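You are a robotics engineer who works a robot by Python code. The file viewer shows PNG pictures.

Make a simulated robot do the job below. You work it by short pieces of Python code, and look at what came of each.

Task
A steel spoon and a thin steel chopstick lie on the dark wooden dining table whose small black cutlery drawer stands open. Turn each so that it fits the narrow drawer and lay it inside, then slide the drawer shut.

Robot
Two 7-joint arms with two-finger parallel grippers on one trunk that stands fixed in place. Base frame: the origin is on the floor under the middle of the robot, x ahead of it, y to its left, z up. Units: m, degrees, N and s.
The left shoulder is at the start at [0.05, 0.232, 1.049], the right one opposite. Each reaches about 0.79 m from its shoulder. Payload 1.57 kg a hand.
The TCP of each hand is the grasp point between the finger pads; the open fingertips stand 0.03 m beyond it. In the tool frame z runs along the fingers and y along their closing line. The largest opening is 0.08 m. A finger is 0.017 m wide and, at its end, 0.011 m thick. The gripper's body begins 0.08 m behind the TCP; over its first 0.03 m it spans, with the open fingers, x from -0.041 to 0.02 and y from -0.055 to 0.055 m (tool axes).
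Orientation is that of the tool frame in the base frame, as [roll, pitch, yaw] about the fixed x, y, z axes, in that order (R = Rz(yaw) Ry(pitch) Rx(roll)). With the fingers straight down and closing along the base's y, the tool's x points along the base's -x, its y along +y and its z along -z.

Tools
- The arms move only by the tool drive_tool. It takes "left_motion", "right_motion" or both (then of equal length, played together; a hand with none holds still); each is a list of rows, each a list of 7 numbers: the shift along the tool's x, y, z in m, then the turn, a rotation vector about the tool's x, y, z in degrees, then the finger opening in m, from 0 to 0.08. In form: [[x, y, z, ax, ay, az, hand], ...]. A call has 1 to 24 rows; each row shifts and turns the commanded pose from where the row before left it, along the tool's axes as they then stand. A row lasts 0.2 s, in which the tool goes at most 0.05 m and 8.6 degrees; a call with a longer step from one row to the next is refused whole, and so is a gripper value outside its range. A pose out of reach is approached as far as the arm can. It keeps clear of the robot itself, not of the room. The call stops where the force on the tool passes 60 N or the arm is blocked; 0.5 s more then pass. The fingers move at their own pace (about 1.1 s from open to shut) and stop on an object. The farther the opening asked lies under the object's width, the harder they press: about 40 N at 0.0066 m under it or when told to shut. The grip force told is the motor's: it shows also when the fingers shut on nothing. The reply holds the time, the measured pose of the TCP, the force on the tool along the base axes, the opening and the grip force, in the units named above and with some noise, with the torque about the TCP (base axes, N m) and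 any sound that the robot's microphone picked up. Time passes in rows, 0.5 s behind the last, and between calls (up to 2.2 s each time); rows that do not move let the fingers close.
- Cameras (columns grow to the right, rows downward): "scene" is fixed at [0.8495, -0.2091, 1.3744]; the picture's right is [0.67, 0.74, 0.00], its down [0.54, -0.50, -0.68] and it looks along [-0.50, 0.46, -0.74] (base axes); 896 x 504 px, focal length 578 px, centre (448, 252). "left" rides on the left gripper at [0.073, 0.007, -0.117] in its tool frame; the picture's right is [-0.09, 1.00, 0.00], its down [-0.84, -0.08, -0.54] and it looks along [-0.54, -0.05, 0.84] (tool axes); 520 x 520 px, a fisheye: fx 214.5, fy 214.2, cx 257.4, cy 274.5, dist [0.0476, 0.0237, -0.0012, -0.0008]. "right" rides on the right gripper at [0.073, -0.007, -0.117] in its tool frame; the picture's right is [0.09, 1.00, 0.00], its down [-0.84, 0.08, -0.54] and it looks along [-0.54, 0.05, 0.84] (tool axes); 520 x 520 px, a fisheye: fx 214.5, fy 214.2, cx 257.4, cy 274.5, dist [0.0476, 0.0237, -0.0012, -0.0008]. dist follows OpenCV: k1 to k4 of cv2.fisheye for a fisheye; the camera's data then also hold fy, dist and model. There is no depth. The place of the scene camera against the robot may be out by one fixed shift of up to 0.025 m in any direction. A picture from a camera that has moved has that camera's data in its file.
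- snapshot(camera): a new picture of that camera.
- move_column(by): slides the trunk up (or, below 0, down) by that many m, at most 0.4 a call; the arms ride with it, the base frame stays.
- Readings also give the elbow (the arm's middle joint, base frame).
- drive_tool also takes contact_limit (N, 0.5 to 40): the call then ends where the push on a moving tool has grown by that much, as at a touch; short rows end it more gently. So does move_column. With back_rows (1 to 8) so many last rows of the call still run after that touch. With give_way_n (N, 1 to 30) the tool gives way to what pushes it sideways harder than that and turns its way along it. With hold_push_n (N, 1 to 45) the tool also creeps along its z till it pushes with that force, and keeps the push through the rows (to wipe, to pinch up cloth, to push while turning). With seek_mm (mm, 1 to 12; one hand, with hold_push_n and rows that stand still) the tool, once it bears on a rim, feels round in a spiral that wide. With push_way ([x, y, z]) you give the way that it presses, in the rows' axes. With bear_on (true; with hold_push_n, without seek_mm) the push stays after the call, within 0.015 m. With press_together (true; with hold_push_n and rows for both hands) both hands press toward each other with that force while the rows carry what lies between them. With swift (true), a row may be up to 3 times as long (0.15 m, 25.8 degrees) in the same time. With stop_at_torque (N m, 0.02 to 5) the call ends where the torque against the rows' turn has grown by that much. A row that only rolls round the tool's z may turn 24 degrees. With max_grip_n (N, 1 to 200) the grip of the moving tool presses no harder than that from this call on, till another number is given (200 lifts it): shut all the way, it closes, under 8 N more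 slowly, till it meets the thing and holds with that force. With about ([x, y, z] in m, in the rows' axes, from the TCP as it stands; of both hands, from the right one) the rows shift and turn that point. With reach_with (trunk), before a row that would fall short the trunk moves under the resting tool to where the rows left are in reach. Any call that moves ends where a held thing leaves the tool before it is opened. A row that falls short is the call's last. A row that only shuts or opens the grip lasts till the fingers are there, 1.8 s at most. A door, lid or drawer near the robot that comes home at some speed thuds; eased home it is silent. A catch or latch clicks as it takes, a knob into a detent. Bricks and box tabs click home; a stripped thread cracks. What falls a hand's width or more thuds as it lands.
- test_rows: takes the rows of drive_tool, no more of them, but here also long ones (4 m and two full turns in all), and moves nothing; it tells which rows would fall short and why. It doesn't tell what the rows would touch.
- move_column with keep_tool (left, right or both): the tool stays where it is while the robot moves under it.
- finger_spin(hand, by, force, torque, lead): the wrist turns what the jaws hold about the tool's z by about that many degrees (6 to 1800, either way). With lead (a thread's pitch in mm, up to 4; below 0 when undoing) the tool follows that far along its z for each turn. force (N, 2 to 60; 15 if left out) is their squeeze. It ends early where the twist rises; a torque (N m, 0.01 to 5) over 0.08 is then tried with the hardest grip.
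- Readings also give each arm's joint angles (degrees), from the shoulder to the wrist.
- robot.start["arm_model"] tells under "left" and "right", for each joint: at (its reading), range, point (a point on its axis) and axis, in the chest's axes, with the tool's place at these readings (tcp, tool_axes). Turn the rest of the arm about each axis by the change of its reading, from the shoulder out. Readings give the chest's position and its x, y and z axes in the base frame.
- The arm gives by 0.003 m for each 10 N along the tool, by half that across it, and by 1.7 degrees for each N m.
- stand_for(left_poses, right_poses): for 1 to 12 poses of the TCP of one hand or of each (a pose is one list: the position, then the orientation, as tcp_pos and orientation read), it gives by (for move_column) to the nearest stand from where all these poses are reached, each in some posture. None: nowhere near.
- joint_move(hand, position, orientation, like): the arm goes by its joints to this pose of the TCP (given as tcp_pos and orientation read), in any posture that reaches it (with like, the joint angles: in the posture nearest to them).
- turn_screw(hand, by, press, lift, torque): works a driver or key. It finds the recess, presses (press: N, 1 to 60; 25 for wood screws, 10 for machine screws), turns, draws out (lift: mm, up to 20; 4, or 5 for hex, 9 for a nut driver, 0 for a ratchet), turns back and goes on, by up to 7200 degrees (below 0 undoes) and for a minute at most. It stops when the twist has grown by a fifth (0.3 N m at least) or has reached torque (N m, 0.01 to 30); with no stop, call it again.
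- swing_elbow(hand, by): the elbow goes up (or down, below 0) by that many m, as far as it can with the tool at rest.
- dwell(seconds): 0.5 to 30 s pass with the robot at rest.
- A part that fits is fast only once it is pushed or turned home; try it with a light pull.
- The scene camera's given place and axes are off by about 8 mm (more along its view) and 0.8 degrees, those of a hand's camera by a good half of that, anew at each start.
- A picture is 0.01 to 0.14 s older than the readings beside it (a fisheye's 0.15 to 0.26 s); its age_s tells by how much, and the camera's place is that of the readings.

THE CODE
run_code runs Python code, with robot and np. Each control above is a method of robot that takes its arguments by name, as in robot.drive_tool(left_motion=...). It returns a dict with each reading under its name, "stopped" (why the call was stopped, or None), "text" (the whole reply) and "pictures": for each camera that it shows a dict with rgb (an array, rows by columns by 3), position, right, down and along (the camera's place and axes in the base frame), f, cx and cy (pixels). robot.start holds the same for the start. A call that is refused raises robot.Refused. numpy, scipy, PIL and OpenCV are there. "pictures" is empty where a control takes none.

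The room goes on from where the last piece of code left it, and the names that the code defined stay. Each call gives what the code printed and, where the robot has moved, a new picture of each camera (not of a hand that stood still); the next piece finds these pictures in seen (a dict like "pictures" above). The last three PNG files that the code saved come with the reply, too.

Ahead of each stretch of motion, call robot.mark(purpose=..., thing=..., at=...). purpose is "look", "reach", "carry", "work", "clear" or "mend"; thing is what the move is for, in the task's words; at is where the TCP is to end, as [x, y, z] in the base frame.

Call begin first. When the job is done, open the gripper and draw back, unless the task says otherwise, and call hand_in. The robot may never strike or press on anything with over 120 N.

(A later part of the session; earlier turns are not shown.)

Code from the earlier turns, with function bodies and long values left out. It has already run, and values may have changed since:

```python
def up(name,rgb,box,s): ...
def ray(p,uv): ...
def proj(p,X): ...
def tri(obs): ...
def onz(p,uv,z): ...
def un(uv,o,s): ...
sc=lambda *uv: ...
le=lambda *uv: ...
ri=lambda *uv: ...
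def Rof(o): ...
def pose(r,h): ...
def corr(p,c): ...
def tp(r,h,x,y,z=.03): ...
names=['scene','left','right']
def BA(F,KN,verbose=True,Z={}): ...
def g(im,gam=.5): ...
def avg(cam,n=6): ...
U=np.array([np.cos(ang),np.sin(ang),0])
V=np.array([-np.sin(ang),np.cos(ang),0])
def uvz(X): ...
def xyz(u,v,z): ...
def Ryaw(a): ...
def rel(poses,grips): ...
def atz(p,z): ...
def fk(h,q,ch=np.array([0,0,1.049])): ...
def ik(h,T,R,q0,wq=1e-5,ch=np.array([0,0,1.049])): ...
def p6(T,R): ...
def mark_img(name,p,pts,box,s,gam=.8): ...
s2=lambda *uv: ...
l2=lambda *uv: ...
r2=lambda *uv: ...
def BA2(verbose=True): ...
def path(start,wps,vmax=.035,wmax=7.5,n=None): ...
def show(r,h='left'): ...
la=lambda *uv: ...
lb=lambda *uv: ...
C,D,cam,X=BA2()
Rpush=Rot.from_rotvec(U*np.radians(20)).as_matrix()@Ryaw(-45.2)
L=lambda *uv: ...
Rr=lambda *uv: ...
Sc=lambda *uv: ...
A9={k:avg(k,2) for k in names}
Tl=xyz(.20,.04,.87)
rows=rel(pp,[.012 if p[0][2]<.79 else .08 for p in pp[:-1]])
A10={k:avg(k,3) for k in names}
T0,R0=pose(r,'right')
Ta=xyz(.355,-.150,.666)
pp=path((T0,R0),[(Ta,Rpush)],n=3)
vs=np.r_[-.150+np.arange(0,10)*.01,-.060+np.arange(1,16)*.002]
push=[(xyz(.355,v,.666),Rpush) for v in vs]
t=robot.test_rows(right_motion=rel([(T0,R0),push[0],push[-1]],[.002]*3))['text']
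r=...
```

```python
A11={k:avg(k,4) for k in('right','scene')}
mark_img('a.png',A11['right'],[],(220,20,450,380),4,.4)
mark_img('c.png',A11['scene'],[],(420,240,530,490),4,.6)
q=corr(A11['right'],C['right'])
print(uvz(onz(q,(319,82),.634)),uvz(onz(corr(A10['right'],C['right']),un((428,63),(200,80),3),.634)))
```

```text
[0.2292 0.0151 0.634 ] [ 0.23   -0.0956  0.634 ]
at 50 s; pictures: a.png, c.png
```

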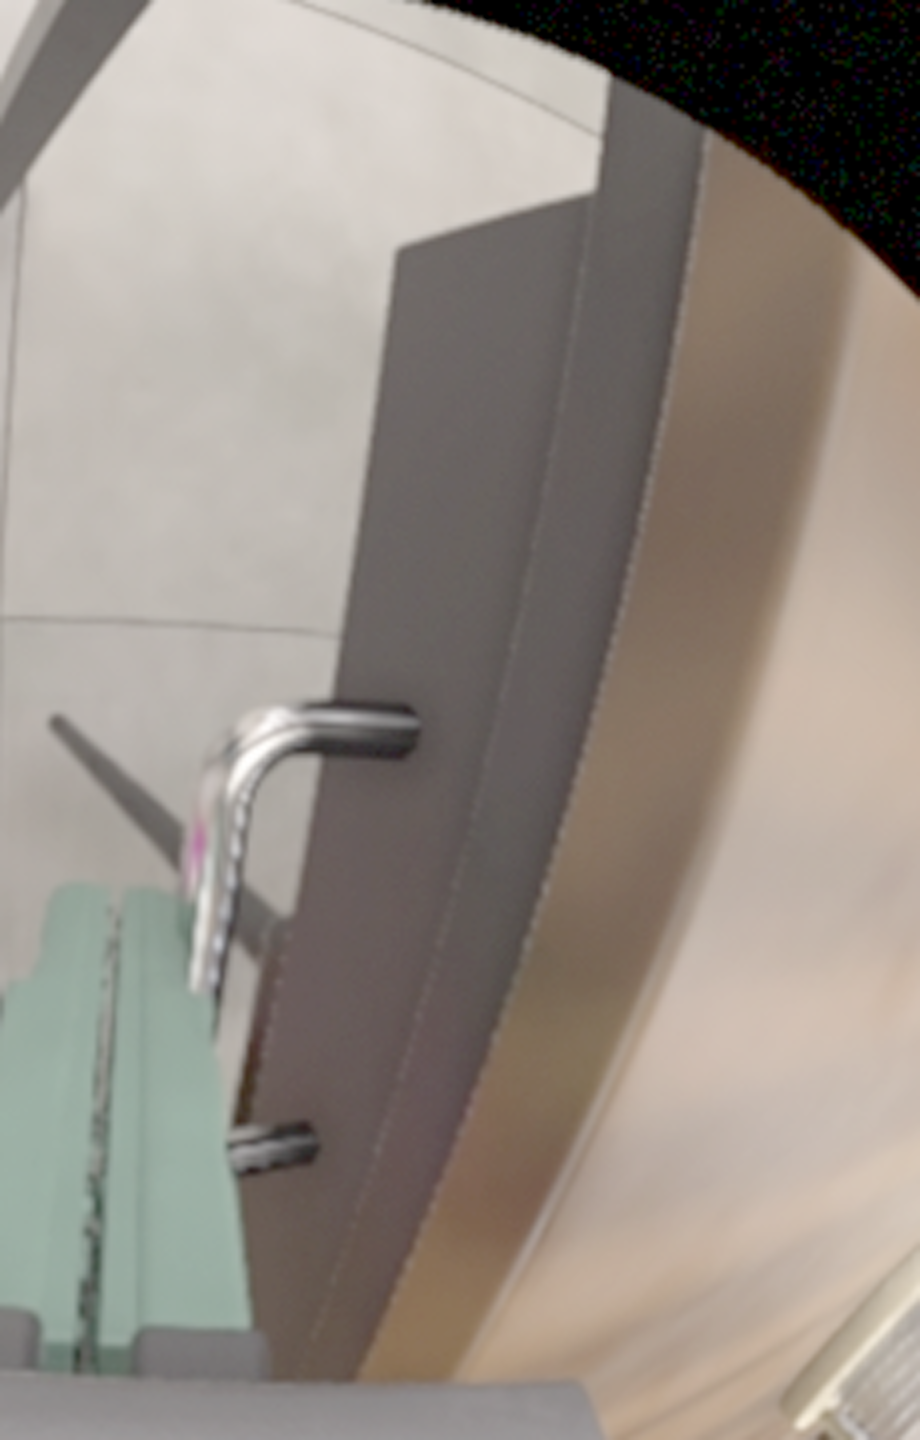

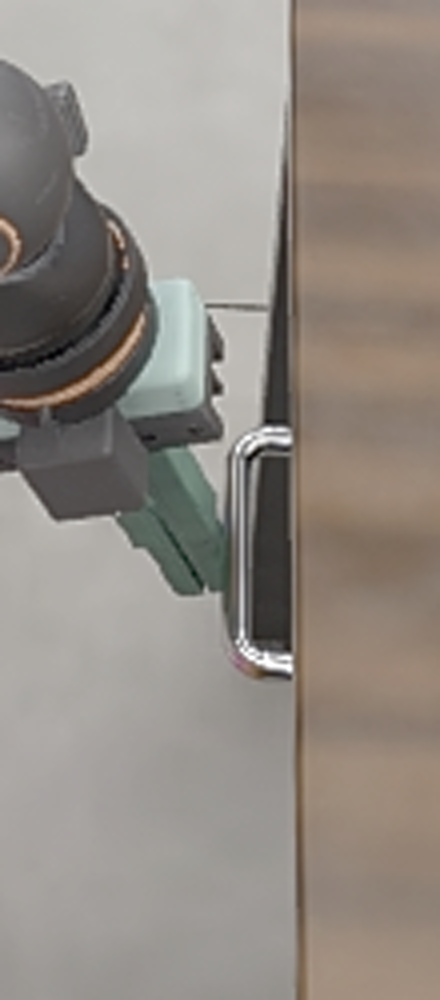

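```python
T0,R0=pose(r,'right');Te=xyz(.355,-.19,.76)
pp=path((T0,R0),[(T0-.035*V,R0),(Te,R0)],vmax=.03)
robot.mark(purpose='clear',thing='cutlery drawer',at=Te.tolist())
r=robot.drive_tool(right_motion=rel(pp,[.002 if uvz(p[0])[1]>-.055 else .08 for p in pp[:-1]]));show(r,'right');show(r)
A12={k:avg(k,3) for k in('right','scene')}
mark_img('a.png',A12['right'],[],(220,60,470,380),4,.45)
mark_img('c.png',A12['scene'],[],(420,240,530,490),4,.6)
```

```text
t 52.1 stop None | [0.4366, -0.0282, 0.7573] [ 0.3558 -0.1905  0.7573] [159.7, 0.1, 134.9] F [0.4, -0.2, 0.4] M [-0.03, 0.0, 0.01] grip 0.0795 0.1 {}
t 52.1 stop None | [0.4914, 0.2449, 0.8695] [0.2006 0.0408 0.8695] [179.7, 0.2, 149.8] F [0.0, -0.9, 0.6] M [0.03, 0.02, -0.03] grip 0.0793 0.1 {}
at 52 s; pictures: scene, right, a.png, c.png
```

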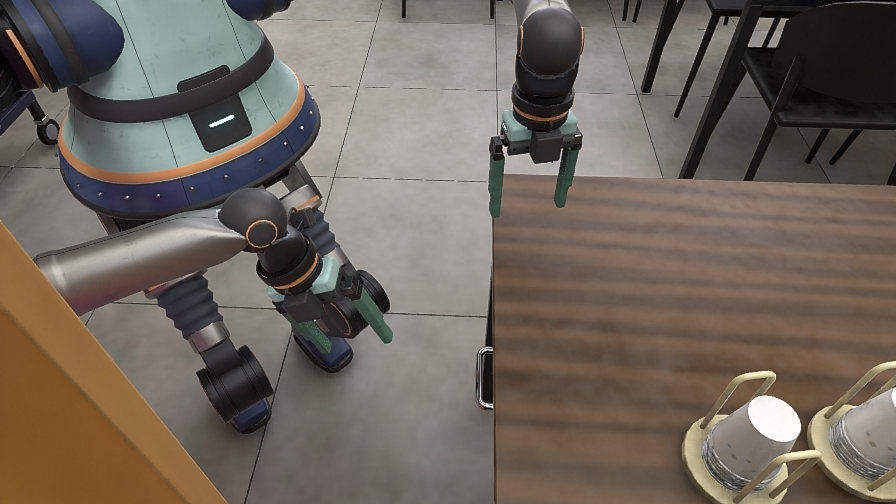

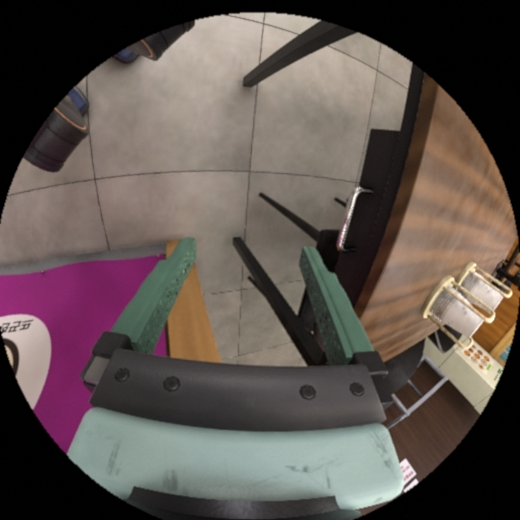

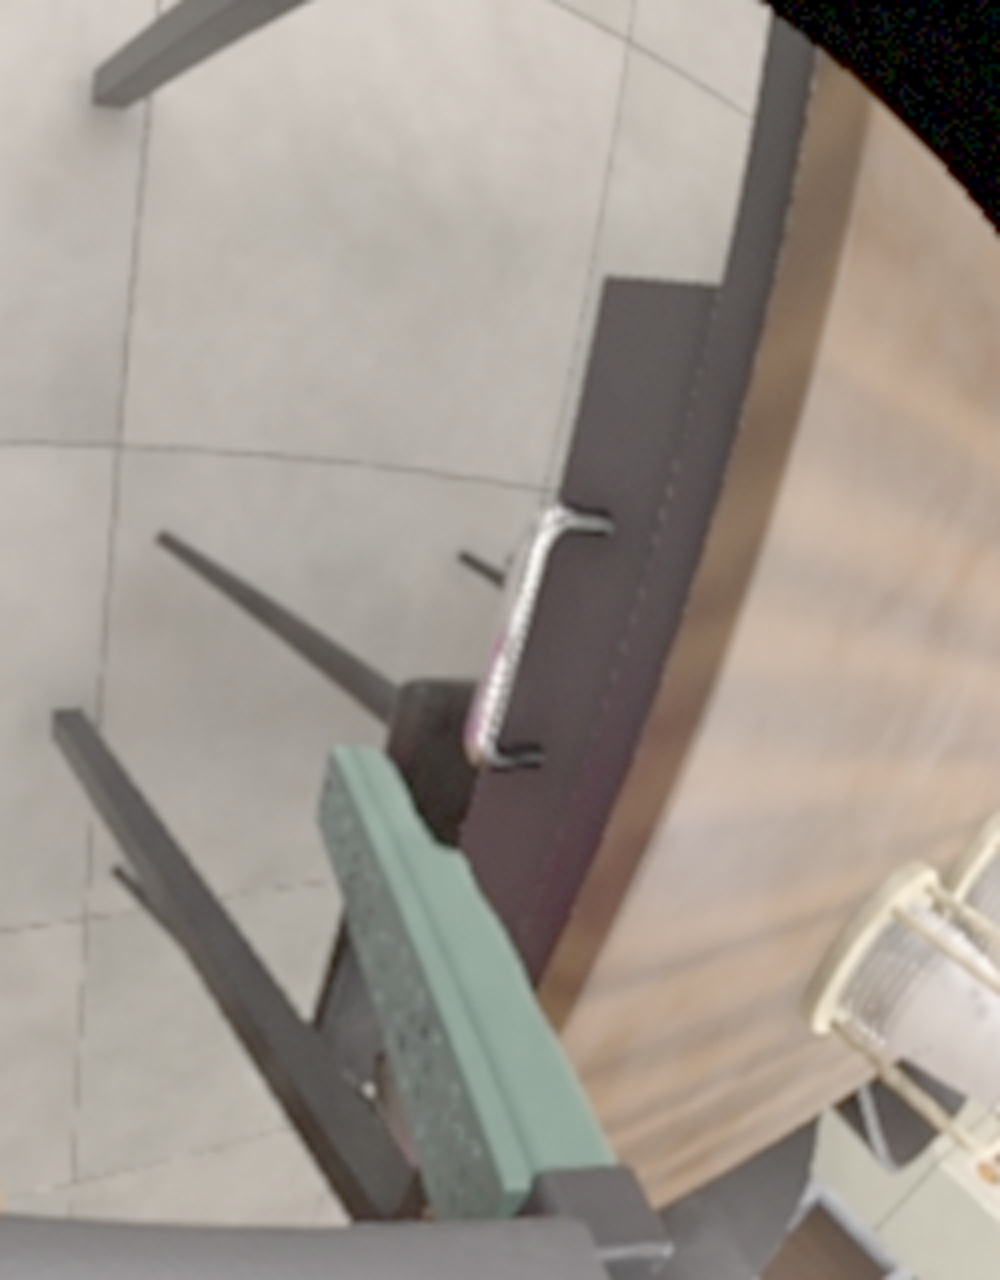

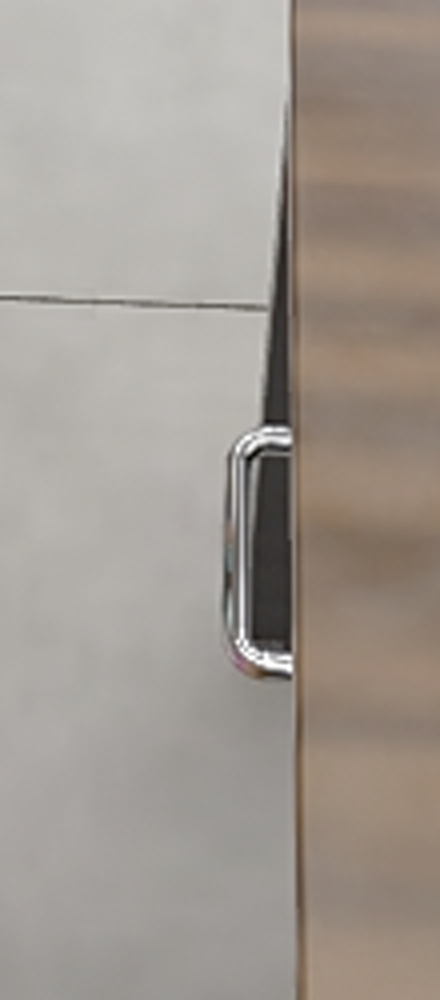

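Request:
hand_in()

```text
Handed in.
```

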